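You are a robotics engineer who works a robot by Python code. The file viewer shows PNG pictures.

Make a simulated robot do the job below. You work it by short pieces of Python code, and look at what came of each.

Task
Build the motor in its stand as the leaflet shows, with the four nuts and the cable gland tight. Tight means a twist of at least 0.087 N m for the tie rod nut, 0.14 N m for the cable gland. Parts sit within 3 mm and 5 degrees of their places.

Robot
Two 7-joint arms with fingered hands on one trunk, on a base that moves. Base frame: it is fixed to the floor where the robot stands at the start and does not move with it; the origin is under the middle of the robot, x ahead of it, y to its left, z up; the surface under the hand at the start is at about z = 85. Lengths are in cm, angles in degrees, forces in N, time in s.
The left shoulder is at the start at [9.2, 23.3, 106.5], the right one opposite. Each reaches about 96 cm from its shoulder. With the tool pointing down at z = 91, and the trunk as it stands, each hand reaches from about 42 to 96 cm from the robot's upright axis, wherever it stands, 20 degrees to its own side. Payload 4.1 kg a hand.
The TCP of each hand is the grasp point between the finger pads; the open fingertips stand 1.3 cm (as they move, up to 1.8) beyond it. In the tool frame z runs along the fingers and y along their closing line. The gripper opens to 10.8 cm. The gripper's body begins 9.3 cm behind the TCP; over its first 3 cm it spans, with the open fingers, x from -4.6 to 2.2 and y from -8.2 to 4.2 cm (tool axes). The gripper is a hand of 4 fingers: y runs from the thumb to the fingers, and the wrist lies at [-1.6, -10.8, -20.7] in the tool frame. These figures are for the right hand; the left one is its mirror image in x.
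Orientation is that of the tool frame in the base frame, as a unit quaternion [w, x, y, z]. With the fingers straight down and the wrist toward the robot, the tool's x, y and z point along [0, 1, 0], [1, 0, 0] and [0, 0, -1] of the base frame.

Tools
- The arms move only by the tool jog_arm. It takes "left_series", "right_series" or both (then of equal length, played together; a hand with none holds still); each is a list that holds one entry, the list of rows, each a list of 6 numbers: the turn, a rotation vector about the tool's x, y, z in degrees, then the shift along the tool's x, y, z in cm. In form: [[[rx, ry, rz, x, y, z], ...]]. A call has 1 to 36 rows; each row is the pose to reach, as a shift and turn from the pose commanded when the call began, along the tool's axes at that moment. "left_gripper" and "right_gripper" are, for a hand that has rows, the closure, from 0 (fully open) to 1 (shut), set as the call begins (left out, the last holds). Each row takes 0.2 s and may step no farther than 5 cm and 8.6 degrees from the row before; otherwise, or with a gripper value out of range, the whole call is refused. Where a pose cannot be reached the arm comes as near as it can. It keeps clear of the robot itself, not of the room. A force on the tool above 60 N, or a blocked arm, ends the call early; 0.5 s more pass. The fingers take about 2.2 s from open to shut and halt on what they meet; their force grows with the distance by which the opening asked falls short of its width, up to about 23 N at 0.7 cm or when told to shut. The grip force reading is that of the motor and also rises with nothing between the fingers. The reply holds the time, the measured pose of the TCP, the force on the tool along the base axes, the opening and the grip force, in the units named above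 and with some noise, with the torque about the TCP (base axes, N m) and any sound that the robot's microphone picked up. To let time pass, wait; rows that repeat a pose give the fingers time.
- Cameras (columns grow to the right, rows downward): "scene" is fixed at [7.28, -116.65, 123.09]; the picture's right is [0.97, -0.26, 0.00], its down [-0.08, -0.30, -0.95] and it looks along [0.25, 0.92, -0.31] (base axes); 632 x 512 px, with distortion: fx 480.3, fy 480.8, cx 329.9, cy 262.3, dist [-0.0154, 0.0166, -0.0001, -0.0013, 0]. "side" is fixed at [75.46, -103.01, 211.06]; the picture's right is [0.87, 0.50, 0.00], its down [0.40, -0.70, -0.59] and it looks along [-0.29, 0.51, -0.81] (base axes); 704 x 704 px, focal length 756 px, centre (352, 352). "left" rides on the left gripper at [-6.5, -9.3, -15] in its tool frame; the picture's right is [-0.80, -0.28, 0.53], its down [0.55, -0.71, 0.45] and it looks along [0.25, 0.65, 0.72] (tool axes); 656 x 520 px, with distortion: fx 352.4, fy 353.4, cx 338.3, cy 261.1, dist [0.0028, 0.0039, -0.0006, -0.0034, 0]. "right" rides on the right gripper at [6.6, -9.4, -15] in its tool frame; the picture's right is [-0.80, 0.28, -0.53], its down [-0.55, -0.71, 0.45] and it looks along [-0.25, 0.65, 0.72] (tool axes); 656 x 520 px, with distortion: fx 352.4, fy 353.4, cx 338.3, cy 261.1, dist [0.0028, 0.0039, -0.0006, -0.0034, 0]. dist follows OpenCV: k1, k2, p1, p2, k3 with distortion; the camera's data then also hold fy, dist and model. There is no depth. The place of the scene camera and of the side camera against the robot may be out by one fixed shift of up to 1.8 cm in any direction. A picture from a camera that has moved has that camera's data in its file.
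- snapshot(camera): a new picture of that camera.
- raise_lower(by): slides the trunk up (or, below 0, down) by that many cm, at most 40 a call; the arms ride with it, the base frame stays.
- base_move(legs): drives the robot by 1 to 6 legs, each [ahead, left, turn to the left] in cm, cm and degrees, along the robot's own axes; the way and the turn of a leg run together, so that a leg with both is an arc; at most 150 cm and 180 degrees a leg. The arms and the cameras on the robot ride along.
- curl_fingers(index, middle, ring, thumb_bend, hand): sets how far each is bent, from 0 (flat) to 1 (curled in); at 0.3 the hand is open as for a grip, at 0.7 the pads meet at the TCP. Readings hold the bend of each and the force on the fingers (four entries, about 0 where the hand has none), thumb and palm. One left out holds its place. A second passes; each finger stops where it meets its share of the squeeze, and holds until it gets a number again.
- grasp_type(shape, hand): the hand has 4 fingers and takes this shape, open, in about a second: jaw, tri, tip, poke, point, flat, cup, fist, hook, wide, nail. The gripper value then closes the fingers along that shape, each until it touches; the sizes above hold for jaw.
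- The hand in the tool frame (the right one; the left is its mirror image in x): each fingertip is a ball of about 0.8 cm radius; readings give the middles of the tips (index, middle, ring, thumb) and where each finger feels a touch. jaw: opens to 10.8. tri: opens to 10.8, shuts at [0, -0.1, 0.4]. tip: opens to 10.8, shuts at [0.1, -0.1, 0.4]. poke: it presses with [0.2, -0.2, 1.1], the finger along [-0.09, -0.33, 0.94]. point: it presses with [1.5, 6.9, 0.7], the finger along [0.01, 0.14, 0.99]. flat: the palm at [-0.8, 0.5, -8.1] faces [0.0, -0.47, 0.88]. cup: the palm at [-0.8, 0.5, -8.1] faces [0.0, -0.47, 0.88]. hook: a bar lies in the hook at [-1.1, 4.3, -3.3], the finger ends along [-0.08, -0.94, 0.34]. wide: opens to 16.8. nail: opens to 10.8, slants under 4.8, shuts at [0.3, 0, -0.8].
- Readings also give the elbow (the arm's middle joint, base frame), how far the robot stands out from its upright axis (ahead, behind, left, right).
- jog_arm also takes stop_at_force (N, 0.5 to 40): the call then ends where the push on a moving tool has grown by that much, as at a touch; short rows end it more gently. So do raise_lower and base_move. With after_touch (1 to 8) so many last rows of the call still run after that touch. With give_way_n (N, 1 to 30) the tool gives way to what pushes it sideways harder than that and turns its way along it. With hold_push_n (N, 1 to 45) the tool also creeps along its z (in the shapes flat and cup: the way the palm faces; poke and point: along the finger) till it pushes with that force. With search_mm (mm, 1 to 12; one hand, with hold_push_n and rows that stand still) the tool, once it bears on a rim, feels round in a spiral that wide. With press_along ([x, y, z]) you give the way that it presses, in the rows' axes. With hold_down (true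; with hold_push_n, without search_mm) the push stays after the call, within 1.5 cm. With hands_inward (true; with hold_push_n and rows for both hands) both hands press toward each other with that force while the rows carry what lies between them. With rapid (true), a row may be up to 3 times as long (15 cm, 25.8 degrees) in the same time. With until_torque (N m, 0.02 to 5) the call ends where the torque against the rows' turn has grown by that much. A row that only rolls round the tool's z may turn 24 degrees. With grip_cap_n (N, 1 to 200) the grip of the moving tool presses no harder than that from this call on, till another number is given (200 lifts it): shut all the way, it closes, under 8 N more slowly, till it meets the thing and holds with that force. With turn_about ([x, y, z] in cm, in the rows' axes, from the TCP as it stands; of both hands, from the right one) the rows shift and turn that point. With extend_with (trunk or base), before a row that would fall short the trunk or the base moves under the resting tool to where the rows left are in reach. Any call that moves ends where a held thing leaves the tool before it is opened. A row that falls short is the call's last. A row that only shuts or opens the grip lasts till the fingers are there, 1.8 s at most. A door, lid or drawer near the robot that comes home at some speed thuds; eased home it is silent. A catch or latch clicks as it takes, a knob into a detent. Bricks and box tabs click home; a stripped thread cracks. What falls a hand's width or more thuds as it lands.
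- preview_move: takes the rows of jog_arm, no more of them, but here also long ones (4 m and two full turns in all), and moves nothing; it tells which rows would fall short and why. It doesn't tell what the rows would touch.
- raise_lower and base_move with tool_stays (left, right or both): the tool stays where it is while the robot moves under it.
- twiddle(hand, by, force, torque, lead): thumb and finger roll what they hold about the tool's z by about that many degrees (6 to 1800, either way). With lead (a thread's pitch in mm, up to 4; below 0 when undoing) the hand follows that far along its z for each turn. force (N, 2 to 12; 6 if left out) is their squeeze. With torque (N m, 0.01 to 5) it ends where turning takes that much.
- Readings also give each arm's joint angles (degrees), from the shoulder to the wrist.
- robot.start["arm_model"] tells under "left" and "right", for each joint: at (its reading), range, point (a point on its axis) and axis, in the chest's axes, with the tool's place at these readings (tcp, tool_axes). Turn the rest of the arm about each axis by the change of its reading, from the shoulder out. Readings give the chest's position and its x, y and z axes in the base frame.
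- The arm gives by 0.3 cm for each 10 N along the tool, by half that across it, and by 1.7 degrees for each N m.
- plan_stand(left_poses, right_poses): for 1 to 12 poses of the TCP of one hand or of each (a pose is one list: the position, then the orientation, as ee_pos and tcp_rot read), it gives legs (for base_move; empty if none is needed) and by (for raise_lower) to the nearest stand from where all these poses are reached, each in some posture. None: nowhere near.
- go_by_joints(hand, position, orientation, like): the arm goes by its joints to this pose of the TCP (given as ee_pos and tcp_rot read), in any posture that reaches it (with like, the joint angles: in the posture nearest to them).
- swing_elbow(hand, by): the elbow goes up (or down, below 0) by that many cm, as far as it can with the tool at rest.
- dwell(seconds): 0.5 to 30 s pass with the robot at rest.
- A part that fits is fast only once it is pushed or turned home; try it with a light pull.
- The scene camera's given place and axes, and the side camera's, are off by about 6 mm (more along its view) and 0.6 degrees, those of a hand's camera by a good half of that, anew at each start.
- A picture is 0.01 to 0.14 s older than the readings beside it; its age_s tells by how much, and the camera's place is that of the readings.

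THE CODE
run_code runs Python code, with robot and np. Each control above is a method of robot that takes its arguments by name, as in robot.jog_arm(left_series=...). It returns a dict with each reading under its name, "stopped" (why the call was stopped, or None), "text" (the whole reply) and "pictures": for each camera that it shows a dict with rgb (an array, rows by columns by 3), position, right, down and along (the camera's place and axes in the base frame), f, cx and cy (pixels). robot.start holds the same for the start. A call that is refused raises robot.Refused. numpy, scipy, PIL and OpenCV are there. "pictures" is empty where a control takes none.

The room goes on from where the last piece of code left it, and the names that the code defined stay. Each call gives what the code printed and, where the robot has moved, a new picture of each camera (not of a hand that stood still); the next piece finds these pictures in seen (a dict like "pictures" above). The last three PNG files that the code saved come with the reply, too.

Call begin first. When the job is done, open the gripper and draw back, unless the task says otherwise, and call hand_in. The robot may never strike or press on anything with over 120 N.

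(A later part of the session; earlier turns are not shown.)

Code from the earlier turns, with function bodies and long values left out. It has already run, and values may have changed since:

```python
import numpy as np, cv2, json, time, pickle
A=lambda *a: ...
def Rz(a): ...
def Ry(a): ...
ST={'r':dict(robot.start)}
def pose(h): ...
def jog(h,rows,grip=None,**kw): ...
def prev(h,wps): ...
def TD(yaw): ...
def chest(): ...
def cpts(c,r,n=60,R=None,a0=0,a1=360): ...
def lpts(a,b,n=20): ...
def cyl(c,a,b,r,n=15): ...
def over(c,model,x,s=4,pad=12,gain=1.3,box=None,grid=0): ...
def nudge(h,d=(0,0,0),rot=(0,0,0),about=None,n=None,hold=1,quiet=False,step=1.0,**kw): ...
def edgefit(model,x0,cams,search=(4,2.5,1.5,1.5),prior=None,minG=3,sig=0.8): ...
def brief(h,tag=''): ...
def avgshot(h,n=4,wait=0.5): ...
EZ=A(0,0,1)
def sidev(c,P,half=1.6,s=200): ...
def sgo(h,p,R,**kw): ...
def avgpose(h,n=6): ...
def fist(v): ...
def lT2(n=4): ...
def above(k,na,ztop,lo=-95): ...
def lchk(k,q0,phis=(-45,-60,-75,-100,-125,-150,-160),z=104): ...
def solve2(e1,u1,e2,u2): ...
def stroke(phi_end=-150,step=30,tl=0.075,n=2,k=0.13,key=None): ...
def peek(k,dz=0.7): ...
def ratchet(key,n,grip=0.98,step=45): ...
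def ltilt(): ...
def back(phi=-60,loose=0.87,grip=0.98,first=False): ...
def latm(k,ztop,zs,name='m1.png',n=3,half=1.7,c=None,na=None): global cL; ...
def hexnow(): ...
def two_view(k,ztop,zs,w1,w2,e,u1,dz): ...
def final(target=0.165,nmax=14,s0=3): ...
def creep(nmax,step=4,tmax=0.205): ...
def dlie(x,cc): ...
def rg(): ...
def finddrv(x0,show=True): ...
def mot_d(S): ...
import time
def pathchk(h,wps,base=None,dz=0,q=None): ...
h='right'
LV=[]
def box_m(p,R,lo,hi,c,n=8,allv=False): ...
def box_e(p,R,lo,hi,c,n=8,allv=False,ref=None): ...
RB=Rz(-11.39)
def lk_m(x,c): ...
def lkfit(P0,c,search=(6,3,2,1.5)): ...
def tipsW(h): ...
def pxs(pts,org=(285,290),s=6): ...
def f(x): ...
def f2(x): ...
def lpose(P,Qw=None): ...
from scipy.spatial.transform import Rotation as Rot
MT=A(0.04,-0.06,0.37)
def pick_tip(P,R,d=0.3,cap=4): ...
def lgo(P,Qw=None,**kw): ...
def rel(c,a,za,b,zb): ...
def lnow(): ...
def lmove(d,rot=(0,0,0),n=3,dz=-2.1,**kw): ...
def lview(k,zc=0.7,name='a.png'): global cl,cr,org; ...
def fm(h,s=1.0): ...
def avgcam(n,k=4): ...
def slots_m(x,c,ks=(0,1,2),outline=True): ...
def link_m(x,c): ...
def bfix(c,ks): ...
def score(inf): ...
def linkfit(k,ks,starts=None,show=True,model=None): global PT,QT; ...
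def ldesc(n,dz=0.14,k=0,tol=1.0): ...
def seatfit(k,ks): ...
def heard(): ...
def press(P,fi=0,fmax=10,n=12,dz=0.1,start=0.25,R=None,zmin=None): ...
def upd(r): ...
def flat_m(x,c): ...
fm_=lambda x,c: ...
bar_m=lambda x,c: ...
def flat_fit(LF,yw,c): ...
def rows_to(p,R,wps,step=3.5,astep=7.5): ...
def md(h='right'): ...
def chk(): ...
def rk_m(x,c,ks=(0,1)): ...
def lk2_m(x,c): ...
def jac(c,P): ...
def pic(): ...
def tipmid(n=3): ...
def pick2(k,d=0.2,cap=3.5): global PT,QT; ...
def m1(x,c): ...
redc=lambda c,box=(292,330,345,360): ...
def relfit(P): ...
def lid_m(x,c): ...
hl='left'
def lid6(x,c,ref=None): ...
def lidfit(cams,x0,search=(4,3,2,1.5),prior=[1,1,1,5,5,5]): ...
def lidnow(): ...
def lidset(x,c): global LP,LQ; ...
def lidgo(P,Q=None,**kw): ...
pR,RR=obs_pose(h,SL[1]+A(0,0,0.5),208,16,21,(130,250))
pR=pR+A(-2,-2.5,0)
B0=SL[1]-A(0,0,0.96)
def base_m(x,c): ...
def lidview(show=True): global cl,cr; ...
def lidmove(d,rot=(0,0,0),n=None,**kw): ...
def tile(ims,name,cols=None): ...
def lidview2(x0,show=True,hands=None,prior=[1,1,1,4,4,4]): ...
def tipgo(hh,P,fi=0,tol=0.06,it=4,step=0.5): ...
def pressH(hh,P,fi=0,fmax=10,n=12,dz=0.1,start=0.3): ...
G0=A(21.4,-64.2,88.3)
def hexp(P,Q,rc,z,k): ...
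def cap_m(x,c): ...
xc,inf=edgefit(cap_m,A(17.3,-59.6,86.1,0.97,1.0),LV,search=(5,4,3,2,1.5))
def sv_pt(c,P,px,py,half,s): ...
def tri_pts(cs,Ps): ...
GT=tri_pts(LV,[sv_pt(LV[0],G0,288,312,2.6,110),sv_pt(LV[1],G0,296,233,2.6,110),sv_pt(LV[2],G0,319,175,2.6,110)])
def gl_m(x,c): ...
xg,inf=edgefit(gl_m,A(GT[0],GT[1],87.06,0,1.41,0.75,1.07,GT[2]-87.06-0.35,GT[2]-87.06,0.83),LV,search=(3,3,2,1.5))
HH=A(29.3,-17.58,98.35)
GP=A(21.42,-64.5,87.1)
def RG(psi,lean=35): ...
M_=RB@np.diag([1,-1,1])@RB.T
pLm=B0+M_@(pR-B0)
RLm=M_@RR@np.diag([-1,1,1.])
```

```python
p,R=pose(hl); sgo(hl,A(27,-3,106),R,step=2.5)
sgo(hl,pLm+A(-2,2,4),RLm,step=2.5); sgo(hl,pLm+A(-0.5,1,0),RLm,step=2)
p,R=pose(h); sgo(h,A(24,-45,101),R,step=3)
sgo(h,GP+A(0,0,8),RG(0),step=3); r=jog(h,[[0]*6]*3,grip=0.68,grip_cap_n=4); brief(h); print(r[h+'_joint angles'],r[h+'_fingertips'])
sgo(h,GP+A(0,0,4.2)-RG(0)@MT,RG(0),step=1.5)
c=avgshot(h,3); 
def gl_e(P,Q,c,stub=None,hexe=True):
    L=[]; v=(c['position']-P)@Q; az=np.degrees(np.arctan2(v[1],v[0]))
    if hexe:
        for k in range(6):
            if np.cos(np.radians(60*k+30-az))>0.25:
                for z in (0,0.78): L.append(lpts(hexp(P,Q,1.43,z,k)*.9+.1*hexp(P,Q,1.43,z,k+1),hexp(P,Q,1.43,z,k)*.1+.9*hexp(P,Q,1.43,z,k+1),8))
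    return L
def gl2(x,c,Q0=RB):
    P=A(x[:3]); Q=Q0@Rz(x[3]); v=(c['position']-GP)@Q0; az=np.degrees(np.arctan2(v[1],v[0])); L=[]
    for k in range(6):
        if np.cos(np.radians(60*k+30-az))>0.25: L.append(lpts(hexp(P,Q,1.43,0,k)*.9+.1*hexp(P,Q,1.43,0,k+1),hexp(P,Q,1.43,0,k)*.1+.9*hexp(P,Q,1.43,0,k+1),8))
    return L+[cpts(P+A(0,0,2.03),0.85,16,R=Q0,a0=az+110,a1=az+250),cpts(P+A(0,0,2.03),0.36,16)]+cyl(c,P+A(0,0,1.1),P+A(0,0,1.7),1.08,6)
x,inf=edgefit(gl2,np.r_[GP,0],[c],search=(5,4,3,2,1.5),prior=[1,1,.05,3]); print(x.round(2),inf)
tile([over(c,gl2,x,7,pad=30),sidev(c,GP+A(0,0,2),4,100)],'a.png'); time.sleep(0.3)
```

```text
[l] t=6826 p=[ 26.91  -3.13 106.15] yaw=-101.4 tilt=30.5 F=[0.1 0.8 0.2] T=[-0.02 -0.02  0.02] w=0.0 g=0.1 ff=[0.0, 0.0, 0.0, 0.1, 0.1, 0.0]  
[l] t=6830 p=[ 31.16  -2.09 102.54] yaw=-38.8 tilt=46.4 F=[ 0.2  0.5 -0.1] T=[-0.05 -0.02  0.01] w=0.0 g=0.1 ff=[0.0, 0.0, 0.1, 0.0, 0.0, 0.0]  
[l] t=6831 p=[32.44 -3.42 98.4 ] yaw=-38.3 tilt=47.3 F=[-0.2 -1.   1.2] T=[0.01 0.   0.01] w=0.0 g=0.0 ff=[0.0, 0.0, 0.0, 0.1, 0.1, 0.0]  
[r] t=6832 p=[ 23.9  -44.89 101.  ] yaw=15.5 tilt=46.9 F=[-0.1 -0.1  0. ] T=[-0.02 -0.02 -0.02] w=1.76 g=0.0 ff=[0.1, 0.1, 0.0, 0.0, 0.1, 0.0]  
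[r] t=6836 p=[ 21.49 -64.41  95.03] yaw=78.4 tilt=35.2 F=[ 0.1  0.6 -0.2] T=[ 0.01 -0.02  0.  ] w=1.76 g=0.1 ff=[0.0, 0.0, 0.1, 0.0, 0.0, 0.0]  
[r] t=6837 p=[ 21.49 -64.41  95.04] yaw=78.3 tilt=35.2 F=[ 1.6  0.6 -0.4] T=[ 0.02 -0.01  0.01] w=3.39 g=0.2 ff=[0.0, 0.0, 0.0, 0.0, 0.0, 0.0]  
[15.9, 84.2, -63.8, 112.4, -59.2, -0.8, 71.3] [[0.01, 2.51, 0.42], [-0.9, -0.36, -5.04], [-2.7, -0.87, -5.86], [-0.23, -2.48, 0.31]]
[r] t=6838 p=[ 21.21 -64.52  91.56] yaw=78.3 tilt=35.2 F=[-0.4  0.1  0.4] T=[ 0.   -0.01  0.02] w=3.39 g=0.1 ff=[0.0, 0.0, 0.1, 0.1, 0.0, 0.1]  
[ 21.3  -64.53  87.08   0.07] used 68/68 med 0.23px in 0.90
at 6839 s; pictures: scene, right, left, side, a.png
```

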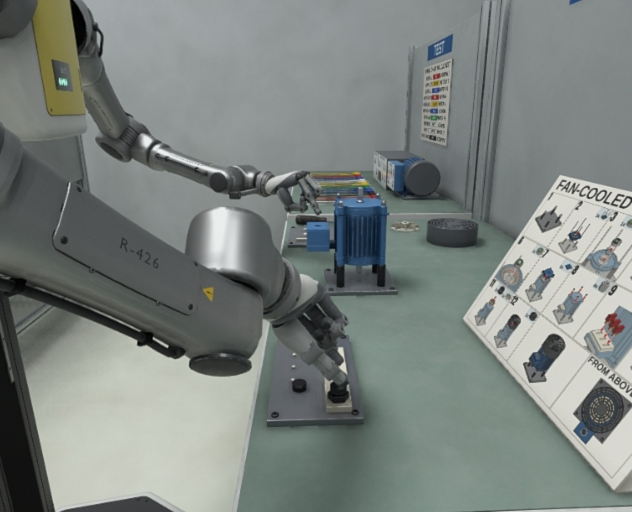

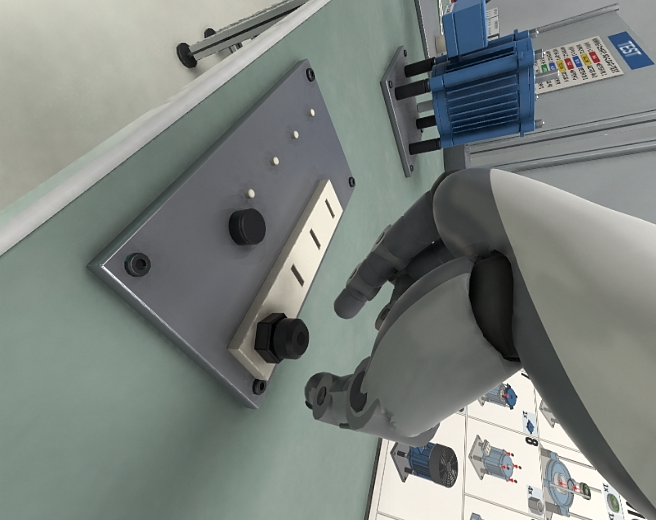

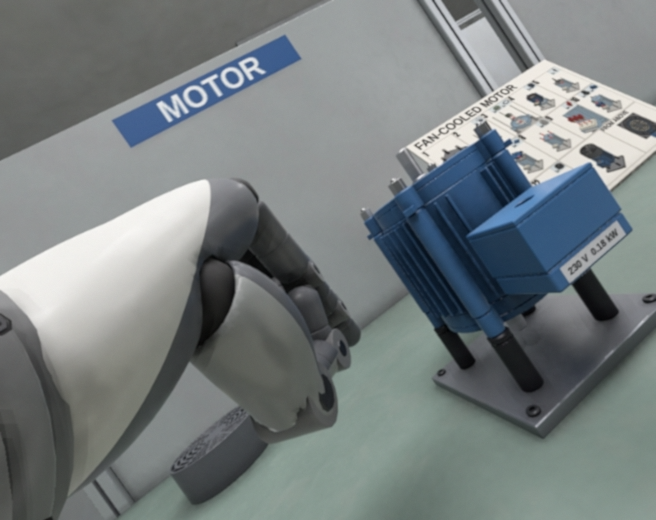

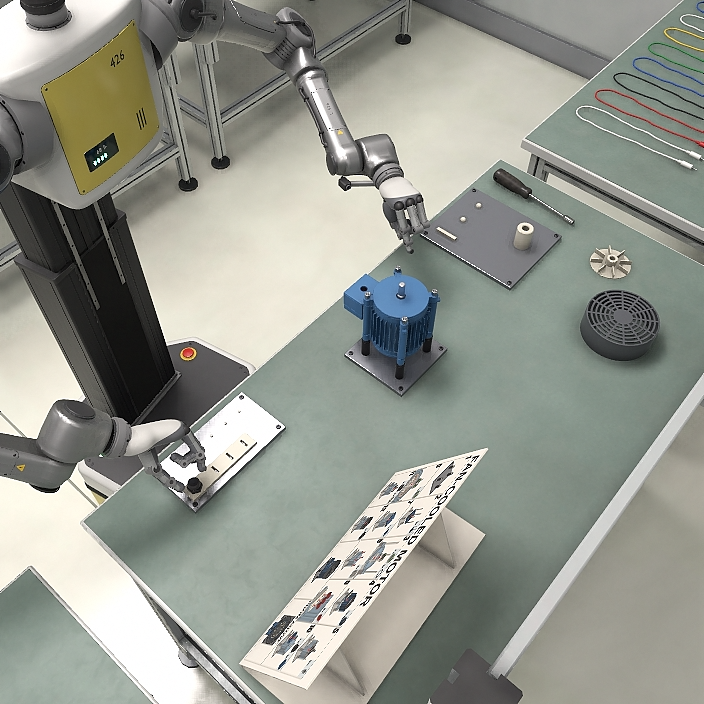

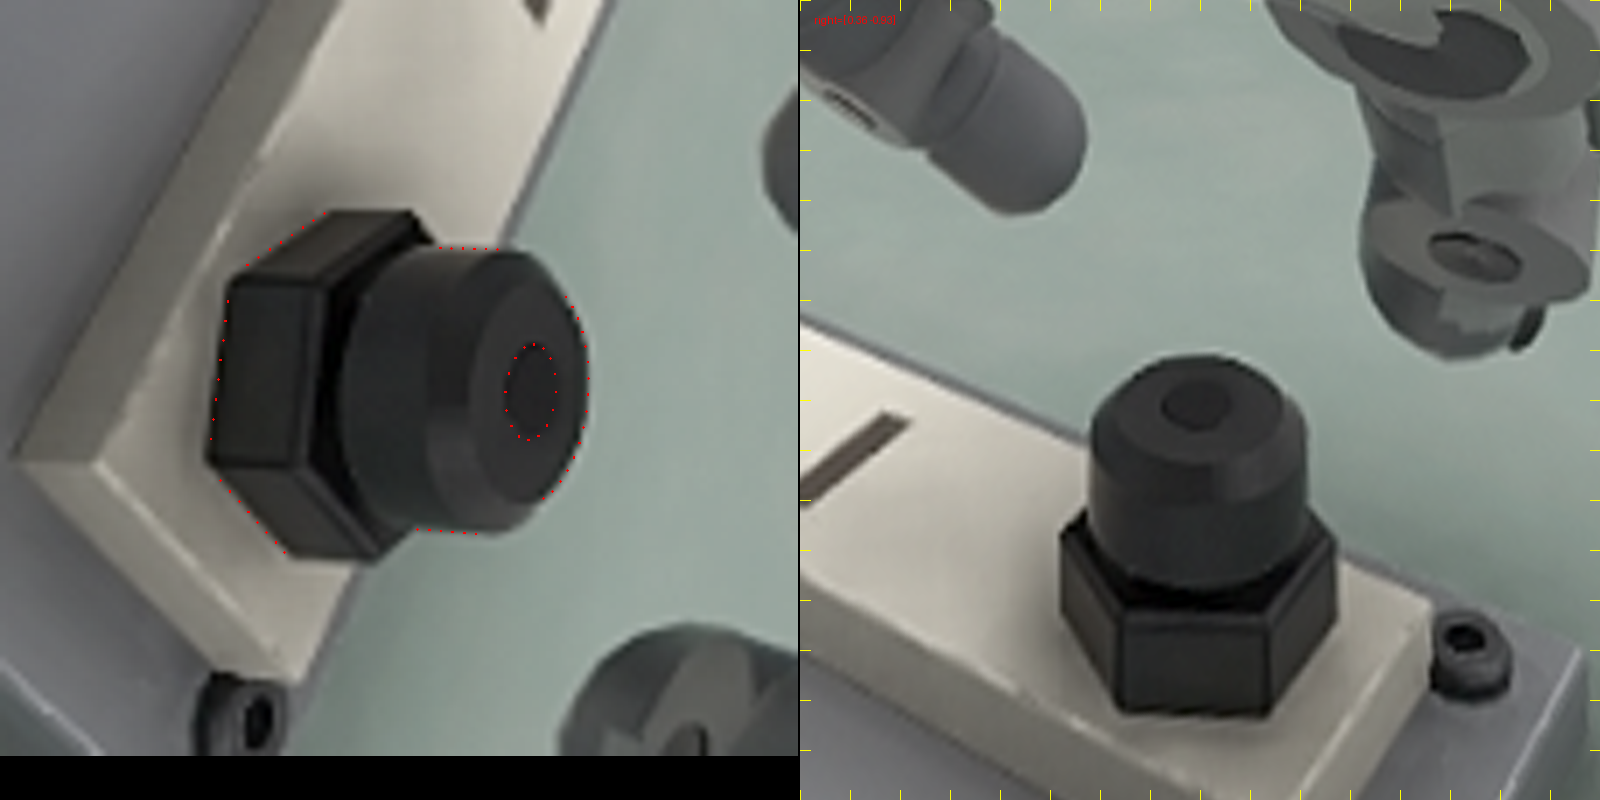

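```python
GP=x[:3].copy(); GP[2]=87.08
MG=A(-0.02,0.02,0.38)
sgo(h,GP+A(0,0,2.4)-RG(0)@MG,RG(0),step=0.6,quiet=True)
def midgo(P,M,R,hh=h,it=3,tol=0.05):
    for i in range(it):
        p,Rc=avgpose(hh) if False else pose(hh); d=A(P)-(p+Rc@M); rv_=np.degrees(Rot.from_matrix(R@Rc.T).as_rotvec())
        if np.linalg.norm(d)<tol and np.linalg.norm(rv_)<0.5: break
        nudge(hh,d,rv_,about=p+Rc@M,step=0.4,hold=2,quiet=True)
    p,Rc=pose(hh); return (p+Rc@M-A(P)).round(2)
print(midgo(GP+A(0,0,1.42),MG,RG(0))); brief(h)
c=avgshot(h,3); x,inf=edgefit(gl2,np.r_[GP,0],[c],search=(4,3,2,1.5),prior=[1,1,.03,3]); print(x.round(2),inf)
print('gland in tool',((x[:3]+A(0,0,1.42)-c['tp']-c['tR']@MG)@RB).round(2))
tile([over(c,gl2,x,7,pad=30),sidev(c,GP+A(0,0,2),4,100)],'a.png'); time.sleep(0.3)
```

```text
[-0.11  0.13  0.08]
[r] t=6842 p=[ 20.96 -64.38  88.88] yaw=78.7 tilt=34.6 F=[-0.3  0.4  0.5] T=[ 0.03  0.01 -0.02] w=3.39 g=0.2 ff=[0.0, 0.0, 0.0, 0.0, 0.0, 0.0]  
[ 21.35 -64.49  87.09   0.07] used 67/68 med 0.15px in 0.87
gland in tool [ 0.14  0.09 -0.04]
at 6843 s; pictures: scene, right, side, a.png
```

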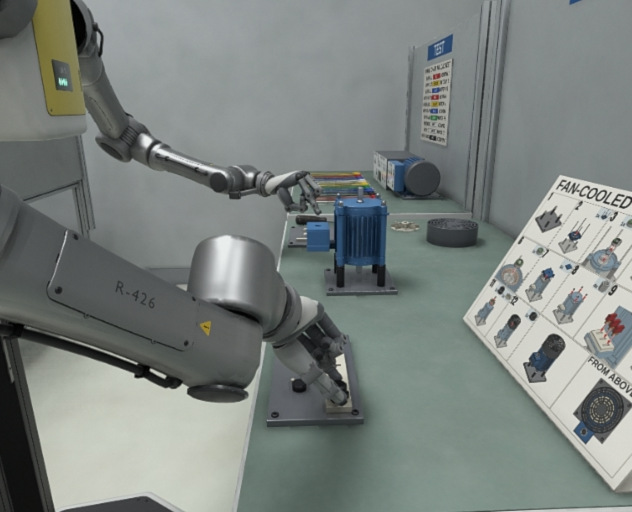

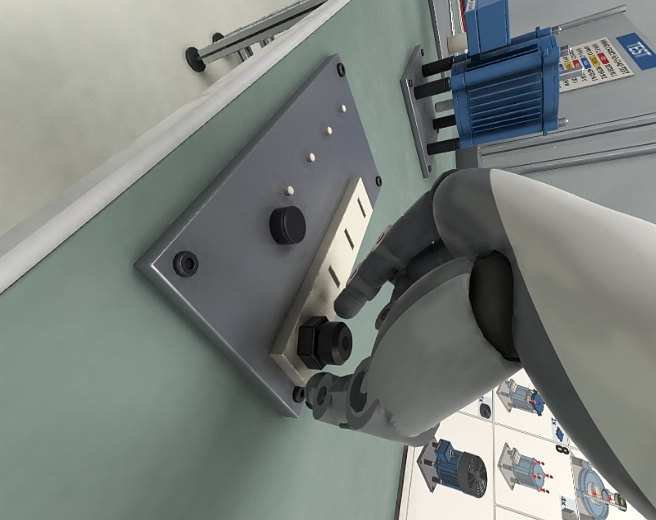

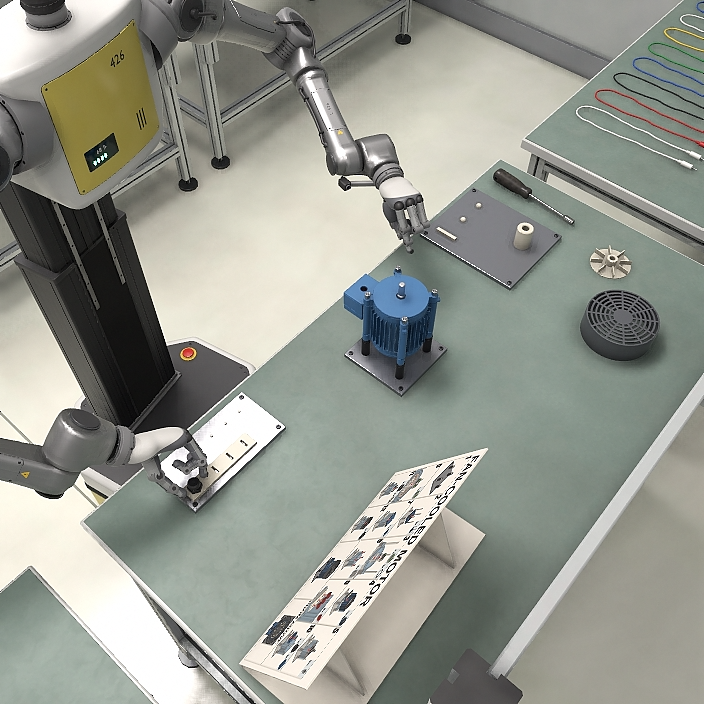

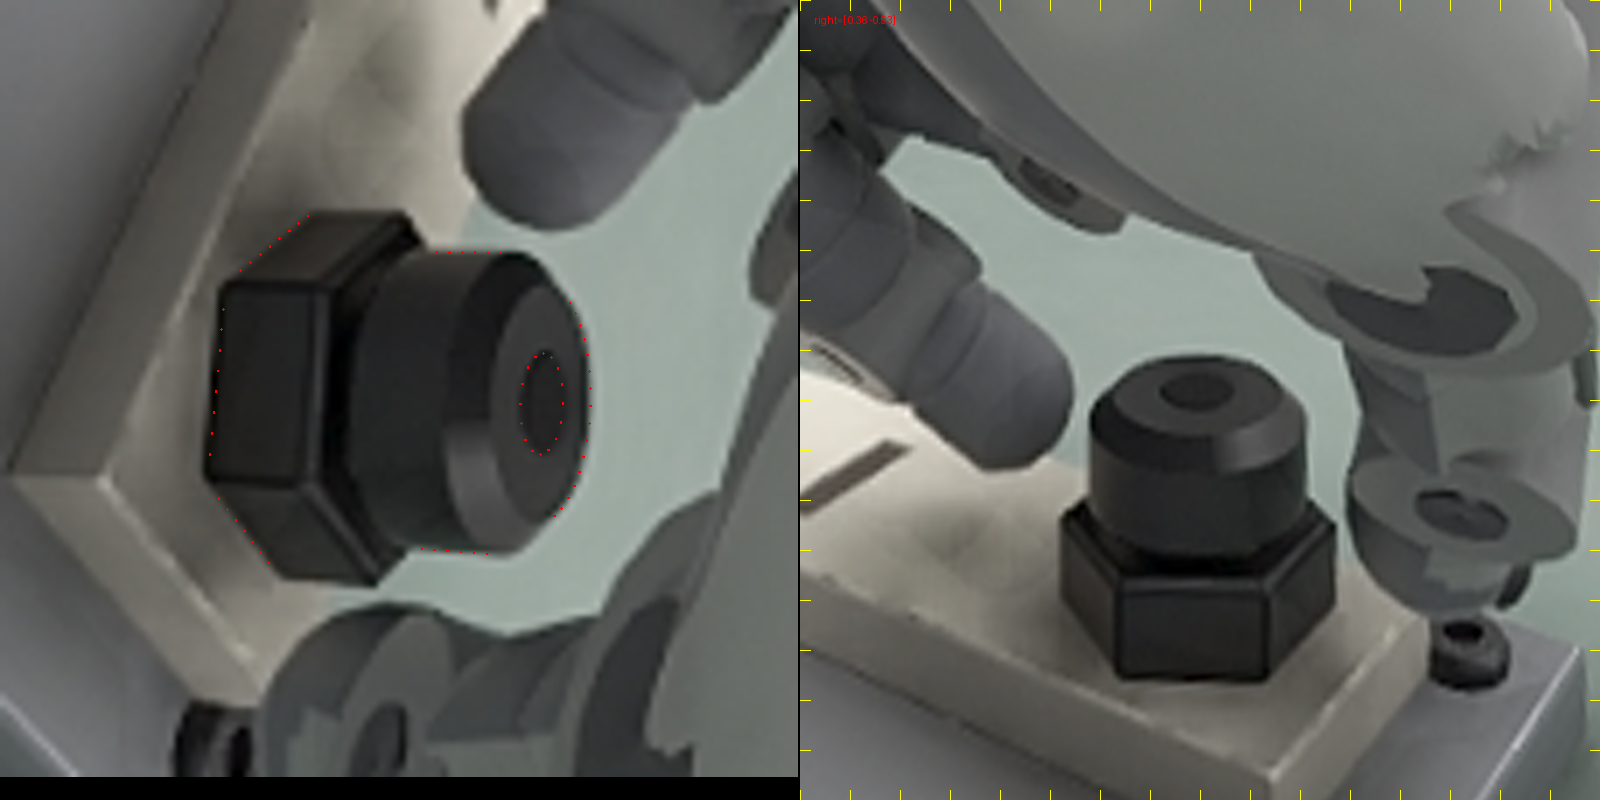

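```python
def glrel(P0):
    c=avgshot(h,2); x,inf=edgefit(gl2,np.r_[P0,0],[c],search=(4,3,2,1.5),prior=[1,1,.03,3])
    return x,(x[:3]+A(0,0,1.40)-c['tp']-c['tR']@MG),c
for i in range(3):
    x,d,c=glrel(GP); print((d@RB).round(2))
    if np.linalg.norm(d)<0.07: break
    nudge(h,d,n=1,hold=2,quiet=True)
f0=fm(h,0.5)
r=jog(h,[[0]*6]*6,grip=0.95,grip_cap_n=5); brief(h); r=upd(robot.dwell(seconds=1)); brief(h); print(r[h+'_fingertips'], A(r[h+'_mean force'])-f0)
c1=avgshot(h,2)
r=nudge(h,(0,0,1.8),step=0.2,hold=2); print(r[h+'_fingertips'])
c2=avgshot(h,3)
tile([sidev(c1,GP+A(0,0,2),3,130),sidev(c2,GP+A(0,0,2),3,130)],'a.png'); time.sleep(0.3)
```

```text
[ 0.13  0.08 -0.06]
[ 0.01 -0.03  0.04]
[r] t=6847 p=[ 21.13 -64.3   88.81] yaw=78.7 tilt=34.6 F=[-0.3  0.2 -0.2] T=[0.02 0.02 0.  ] w=1.85 g=5.0 ff=[4.8, 0.0, 0.0, 0.0, 4.9, 0.1]  
[r] t=6848 p=[ 21.13 -64.3   88.81] yaw=78.7 tilt=34.6 F=[ 0.3 -0.7  0.6] T=[-0.03 -0.02  0.04] w=1.85 g=4.5 ff=[4.7, 0.1, 0.1, 0.0, 4.8, 0.0]  
[[0.13, 1.6, 0.39], [-0.92, -0.32, -6.17], [-2.75, -0.59, -6.92], [0.04, -1.81, 0.32]] [-0.14 -0.5   0.27]
[r] t=6850 p=[ 21.28 -64.4   90.49] yaw=78.7 tilt=34.6 F=[-0.1  0.1 -0.8] T=[ 0.   -0.02 -0.03] w=1.85 g=5.1 ff=[4.7, 0.0, 0.1, 0.0, 4.8, 0.1]  
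[[0.13, 1.6, 0.39], [-0.92, -0.32, -6.17], [-2.75, -0.59, -6.92], [0.04, -1.81, 0.32]]
at 6851 s; pictures: scene, right, side, a.png
```

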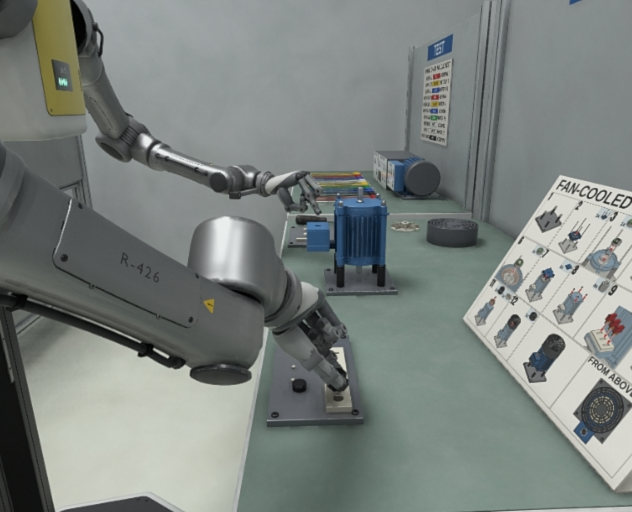

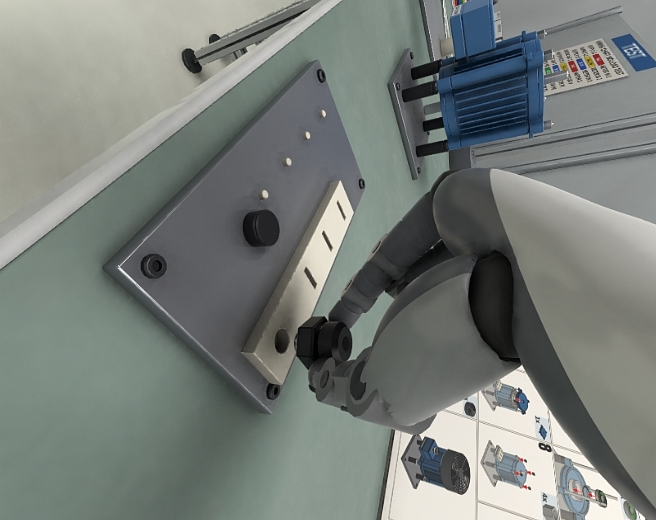

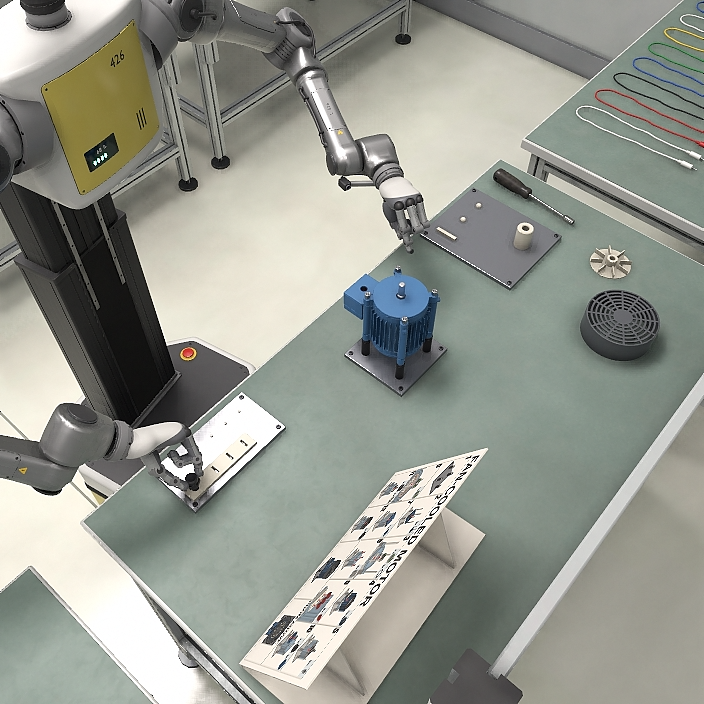

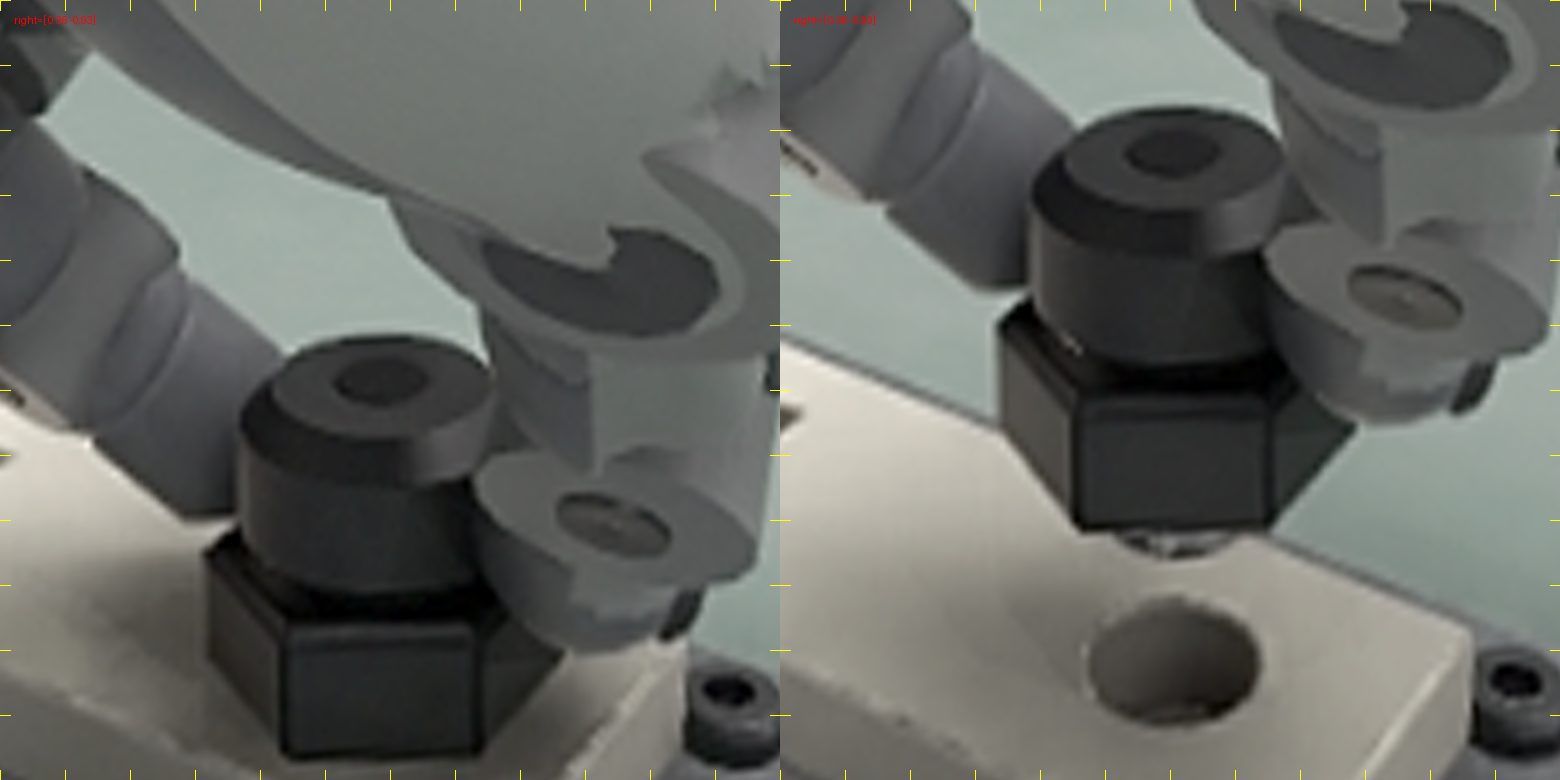

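```python
GIH=c1['tR'].T@(x[:3]-c1['tp']); GQ=c1['tR'].T@RB; print(GIH)
p,R=pose(h); sgo(h,p+A(0,0,12),RG(0),step=1.2,quiet=True)
sgo(h,A(24,-32,104),RG(0),step=1.8); 
sgo(h,HH+A(0,0,3.0)-RG(0)@GIH,RG(0),step=1.2); print(ST['r'][h+'_fingertips'],ST['r'][h+'_joint angles'])
sgo(h,HH+A(0,0,1.6)-RG(0)@GIH,RG(0),step=0.4)
cr=avgshot(h,3); cl=avgshot(hl,3,wait=0)
tile([sidev(cr,HH+A(0,0,1.3),2.6,160),sidev(cl,HH+A(0,0,1.3),2.6,160)],'a.png'); time.sleep(0.3)
print(((cr['position']-HH)@RB).round(1),((cl['position']-HH)@RB).round(1))
```

```text
[ 0.74 -0.01  1.52]
[r] t=6858 p=[ 24.08 -32.07 103.97] yaw=78.6 tilt=35.0 F=[-0.5  0.8 -0.1] T=[-0.01 -0.01  0.  ] w=1.72 g=5.1 ff=[4.7, 0.0, 0.1, 0.1, 4.6, 0.1]  
[r] t=6862 p=[ 29.13 -17.47 103.  ] yaw=78.6 tilt=35.0 F=[ 0.5  0.  -0.3] T=[0.02 0.   0.02] w=1.88 g=4.9 ff=[5.0, 0.0, 0.1, 0.0, 5.0, 0.0]  
[[0.08, 1.54, 0.44], [-0.92, -0.32, -6.17], [-2.85, -0.43, -6.93], [0.08, -1.75, 0.3]] [83.9, 24.2, -109.2, 113.7, 9.9, -56.4, 55.7]
[r] t=6863 p=[ 29.07 -17.38 101.67] yaw=78.6 tilt=35.0 F=[0.1 0.4 0.4] T=[ 0.02 -0.02  0.  ] w=1.75 g=4.8 ff=[4.8, 0.0, 0.1, 0.0, 4.9, 0.0]  
[-14.1  -8.9  11.6] [-19.3  16.8   3.8]
at 6863 s; pictures: scene, right, side, a.png
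```

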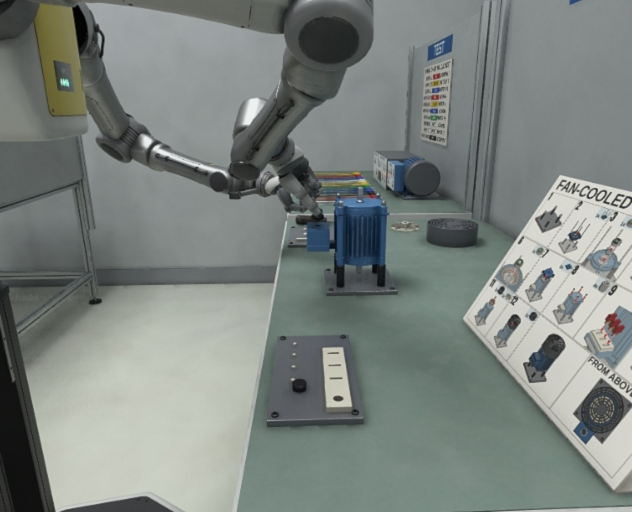

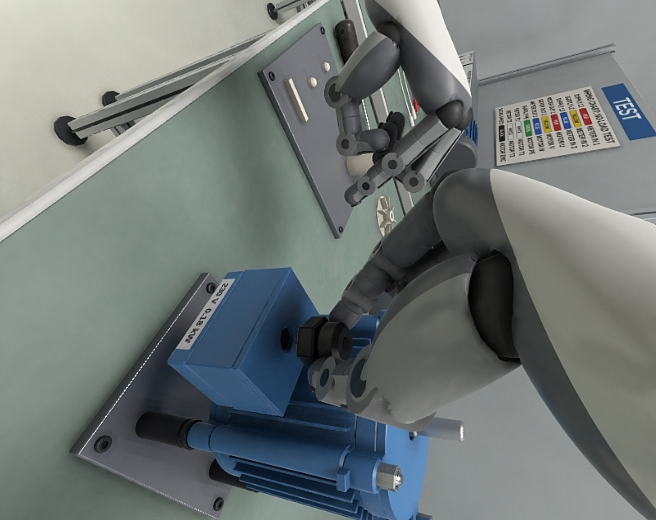

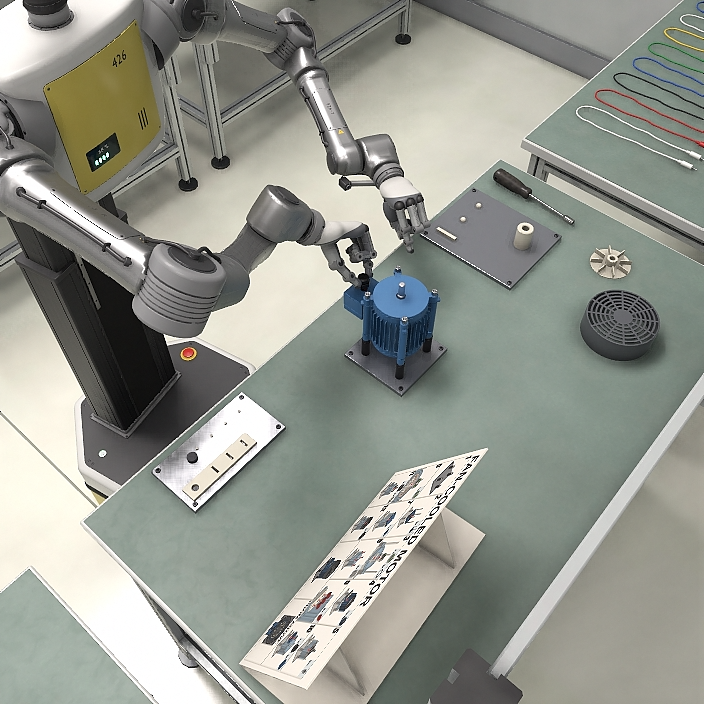

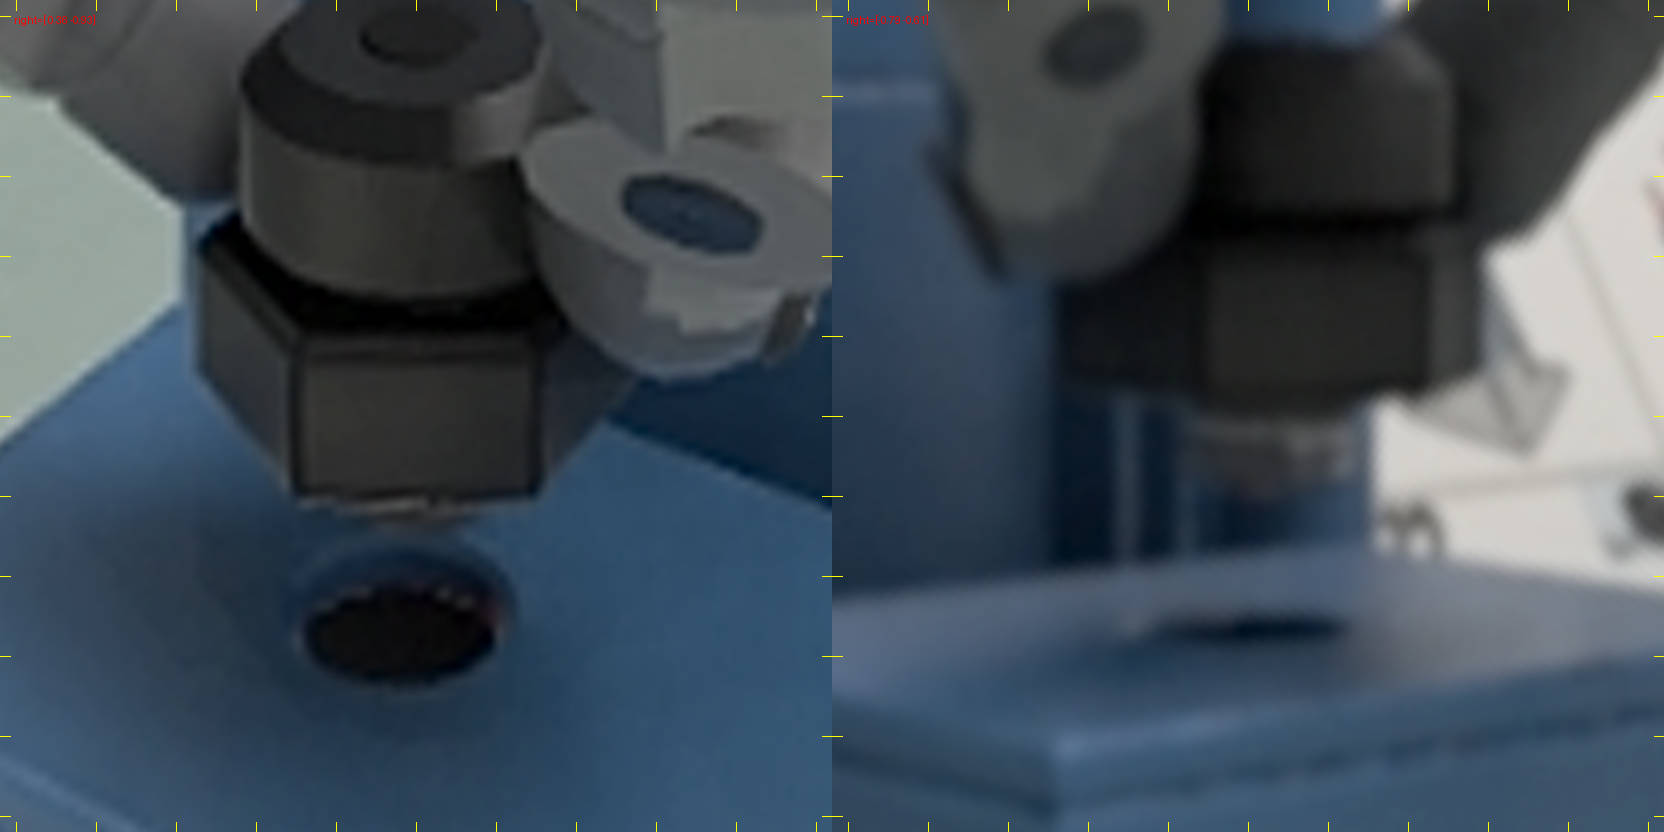

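```python
def gv(half=2.2,s=190,dz=0.9,n=2):
    global cr,cl
    cr=avgshot(h,n); cl=avgshot(hl,n,wait=0)
    return [sidev(cr,HH+A(0,0,dz),half,s),sidev(cl,HH+A(0,0,dz),half,s)]
nudge(h,(0.08,0.09,-0.7),step=0.2,hold=2); f0=fm(h,1.0); print(f0)
tile(gv(),'a.png'); time.sleep(0.3); print((cr['tp']+cr['tR']@GIH-HH).round(2))
```

```text
[r] t=6865 p=[ 29.24 -17.46 100.98] yaw=78.6 tilt=35.0 F=[-0.1 -1.1 -0.2] T=[0. 0. 0.] w=1.75 g=4.9 ff=[4.8, 0.0, 0.0, 0.1, 4.8, 0.0]  
[ 0.5 -0.1 -0.1]
[ 0.16 -0.06  0.91]
at 6866 s; pictures: scene, right, side, a.png
```

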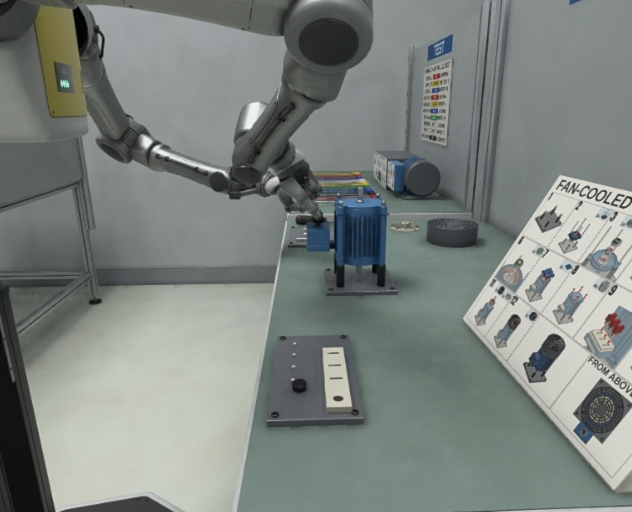

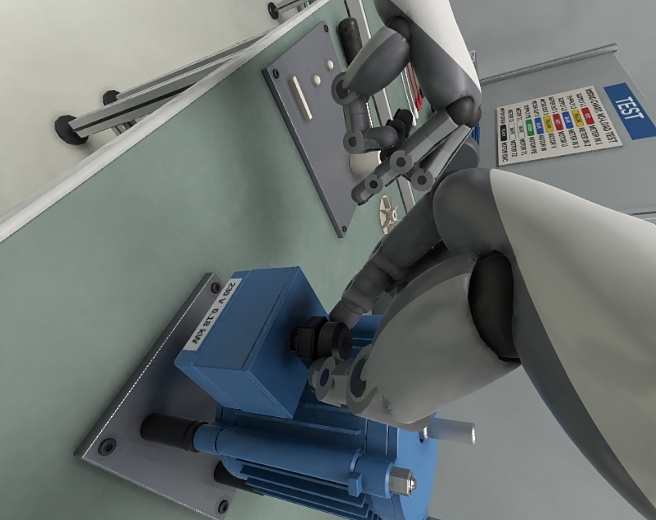

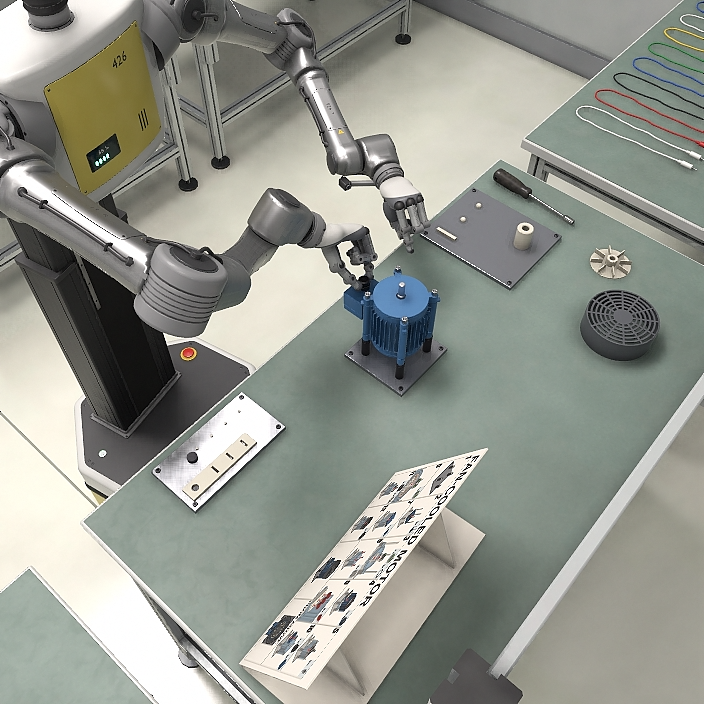

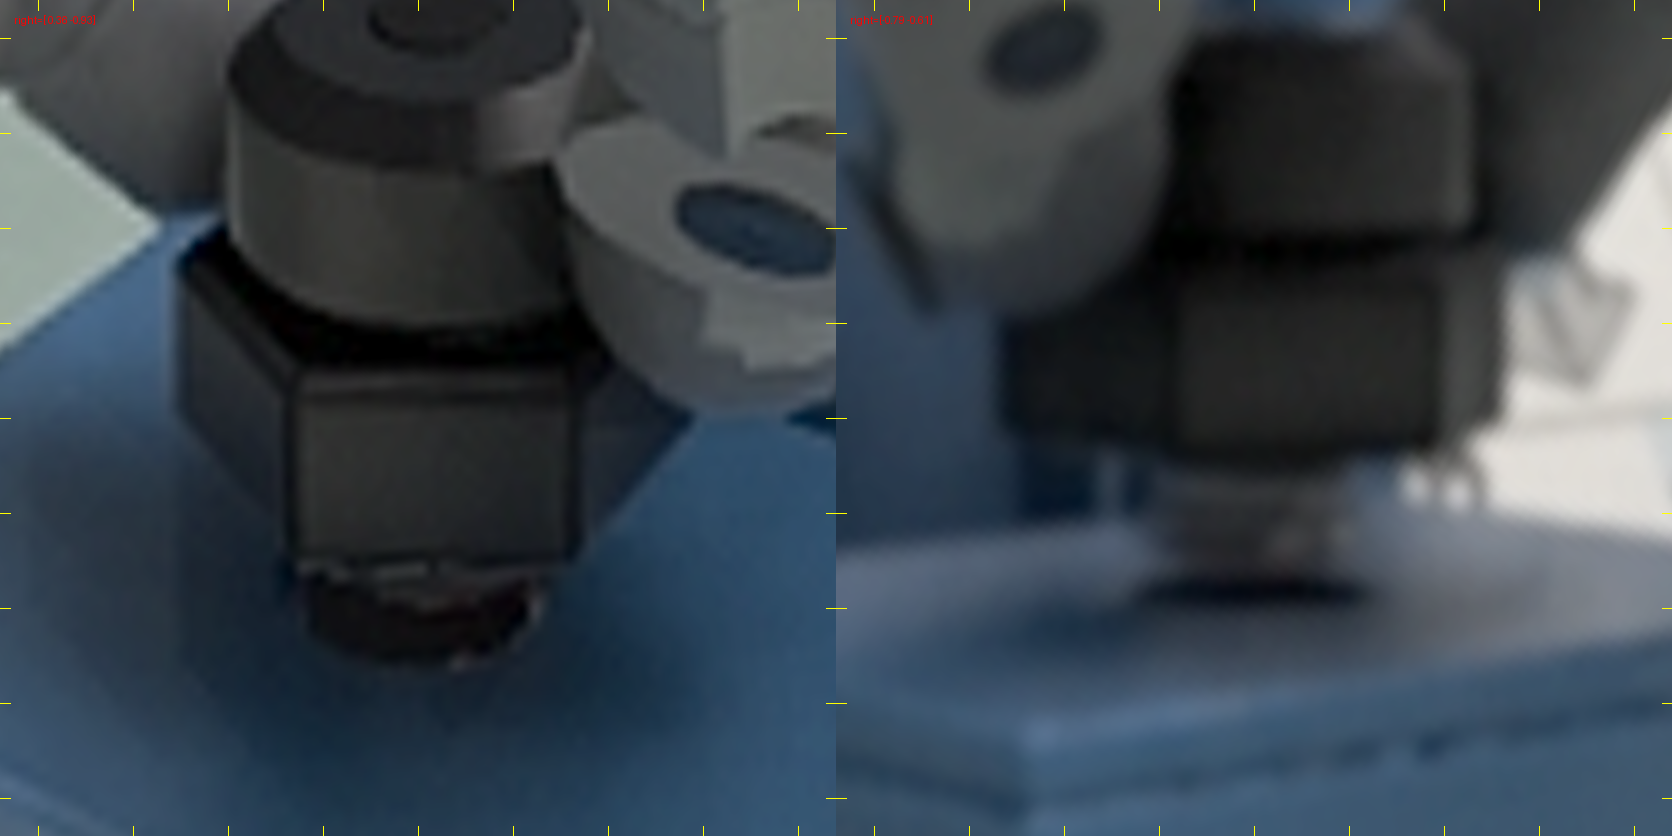

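```python
ims=[]
for i in range(5):
    r=nudge(h,(-0.04*(i==0),0.07*(i==0),-0.13),n=1,hold=4,quiet=True); f_=A(r[h+'_mean force'])-f0; p,R=pose(h)
    print(i,(p+R@GIH-HH).round(2),f_.round(1),r[h+'_finger forces'][::4],r[h+'_gripper_width'])
    ims+=gv(2.2,100,n=1)
    if f_[2]>1.2 or r[h+'_finger forces'][0]<3: break
tile(ims,'a.png',4); time.sleep(0.3)
```

```text
0 [0.05 0.16 0.85] [0.3 0.9 0.1] [5.1, 4.4] 1.75
1 [0.2  0.17 0.67] [1.1 0.  0.2] [4.6, 4.2] 1.73
2 [0.19 0.15 0.62] [1.4 0.8 2.6] [5.4, 3.9] 1.73
at 6871 s; pictures: scene, right, side, a.png
```

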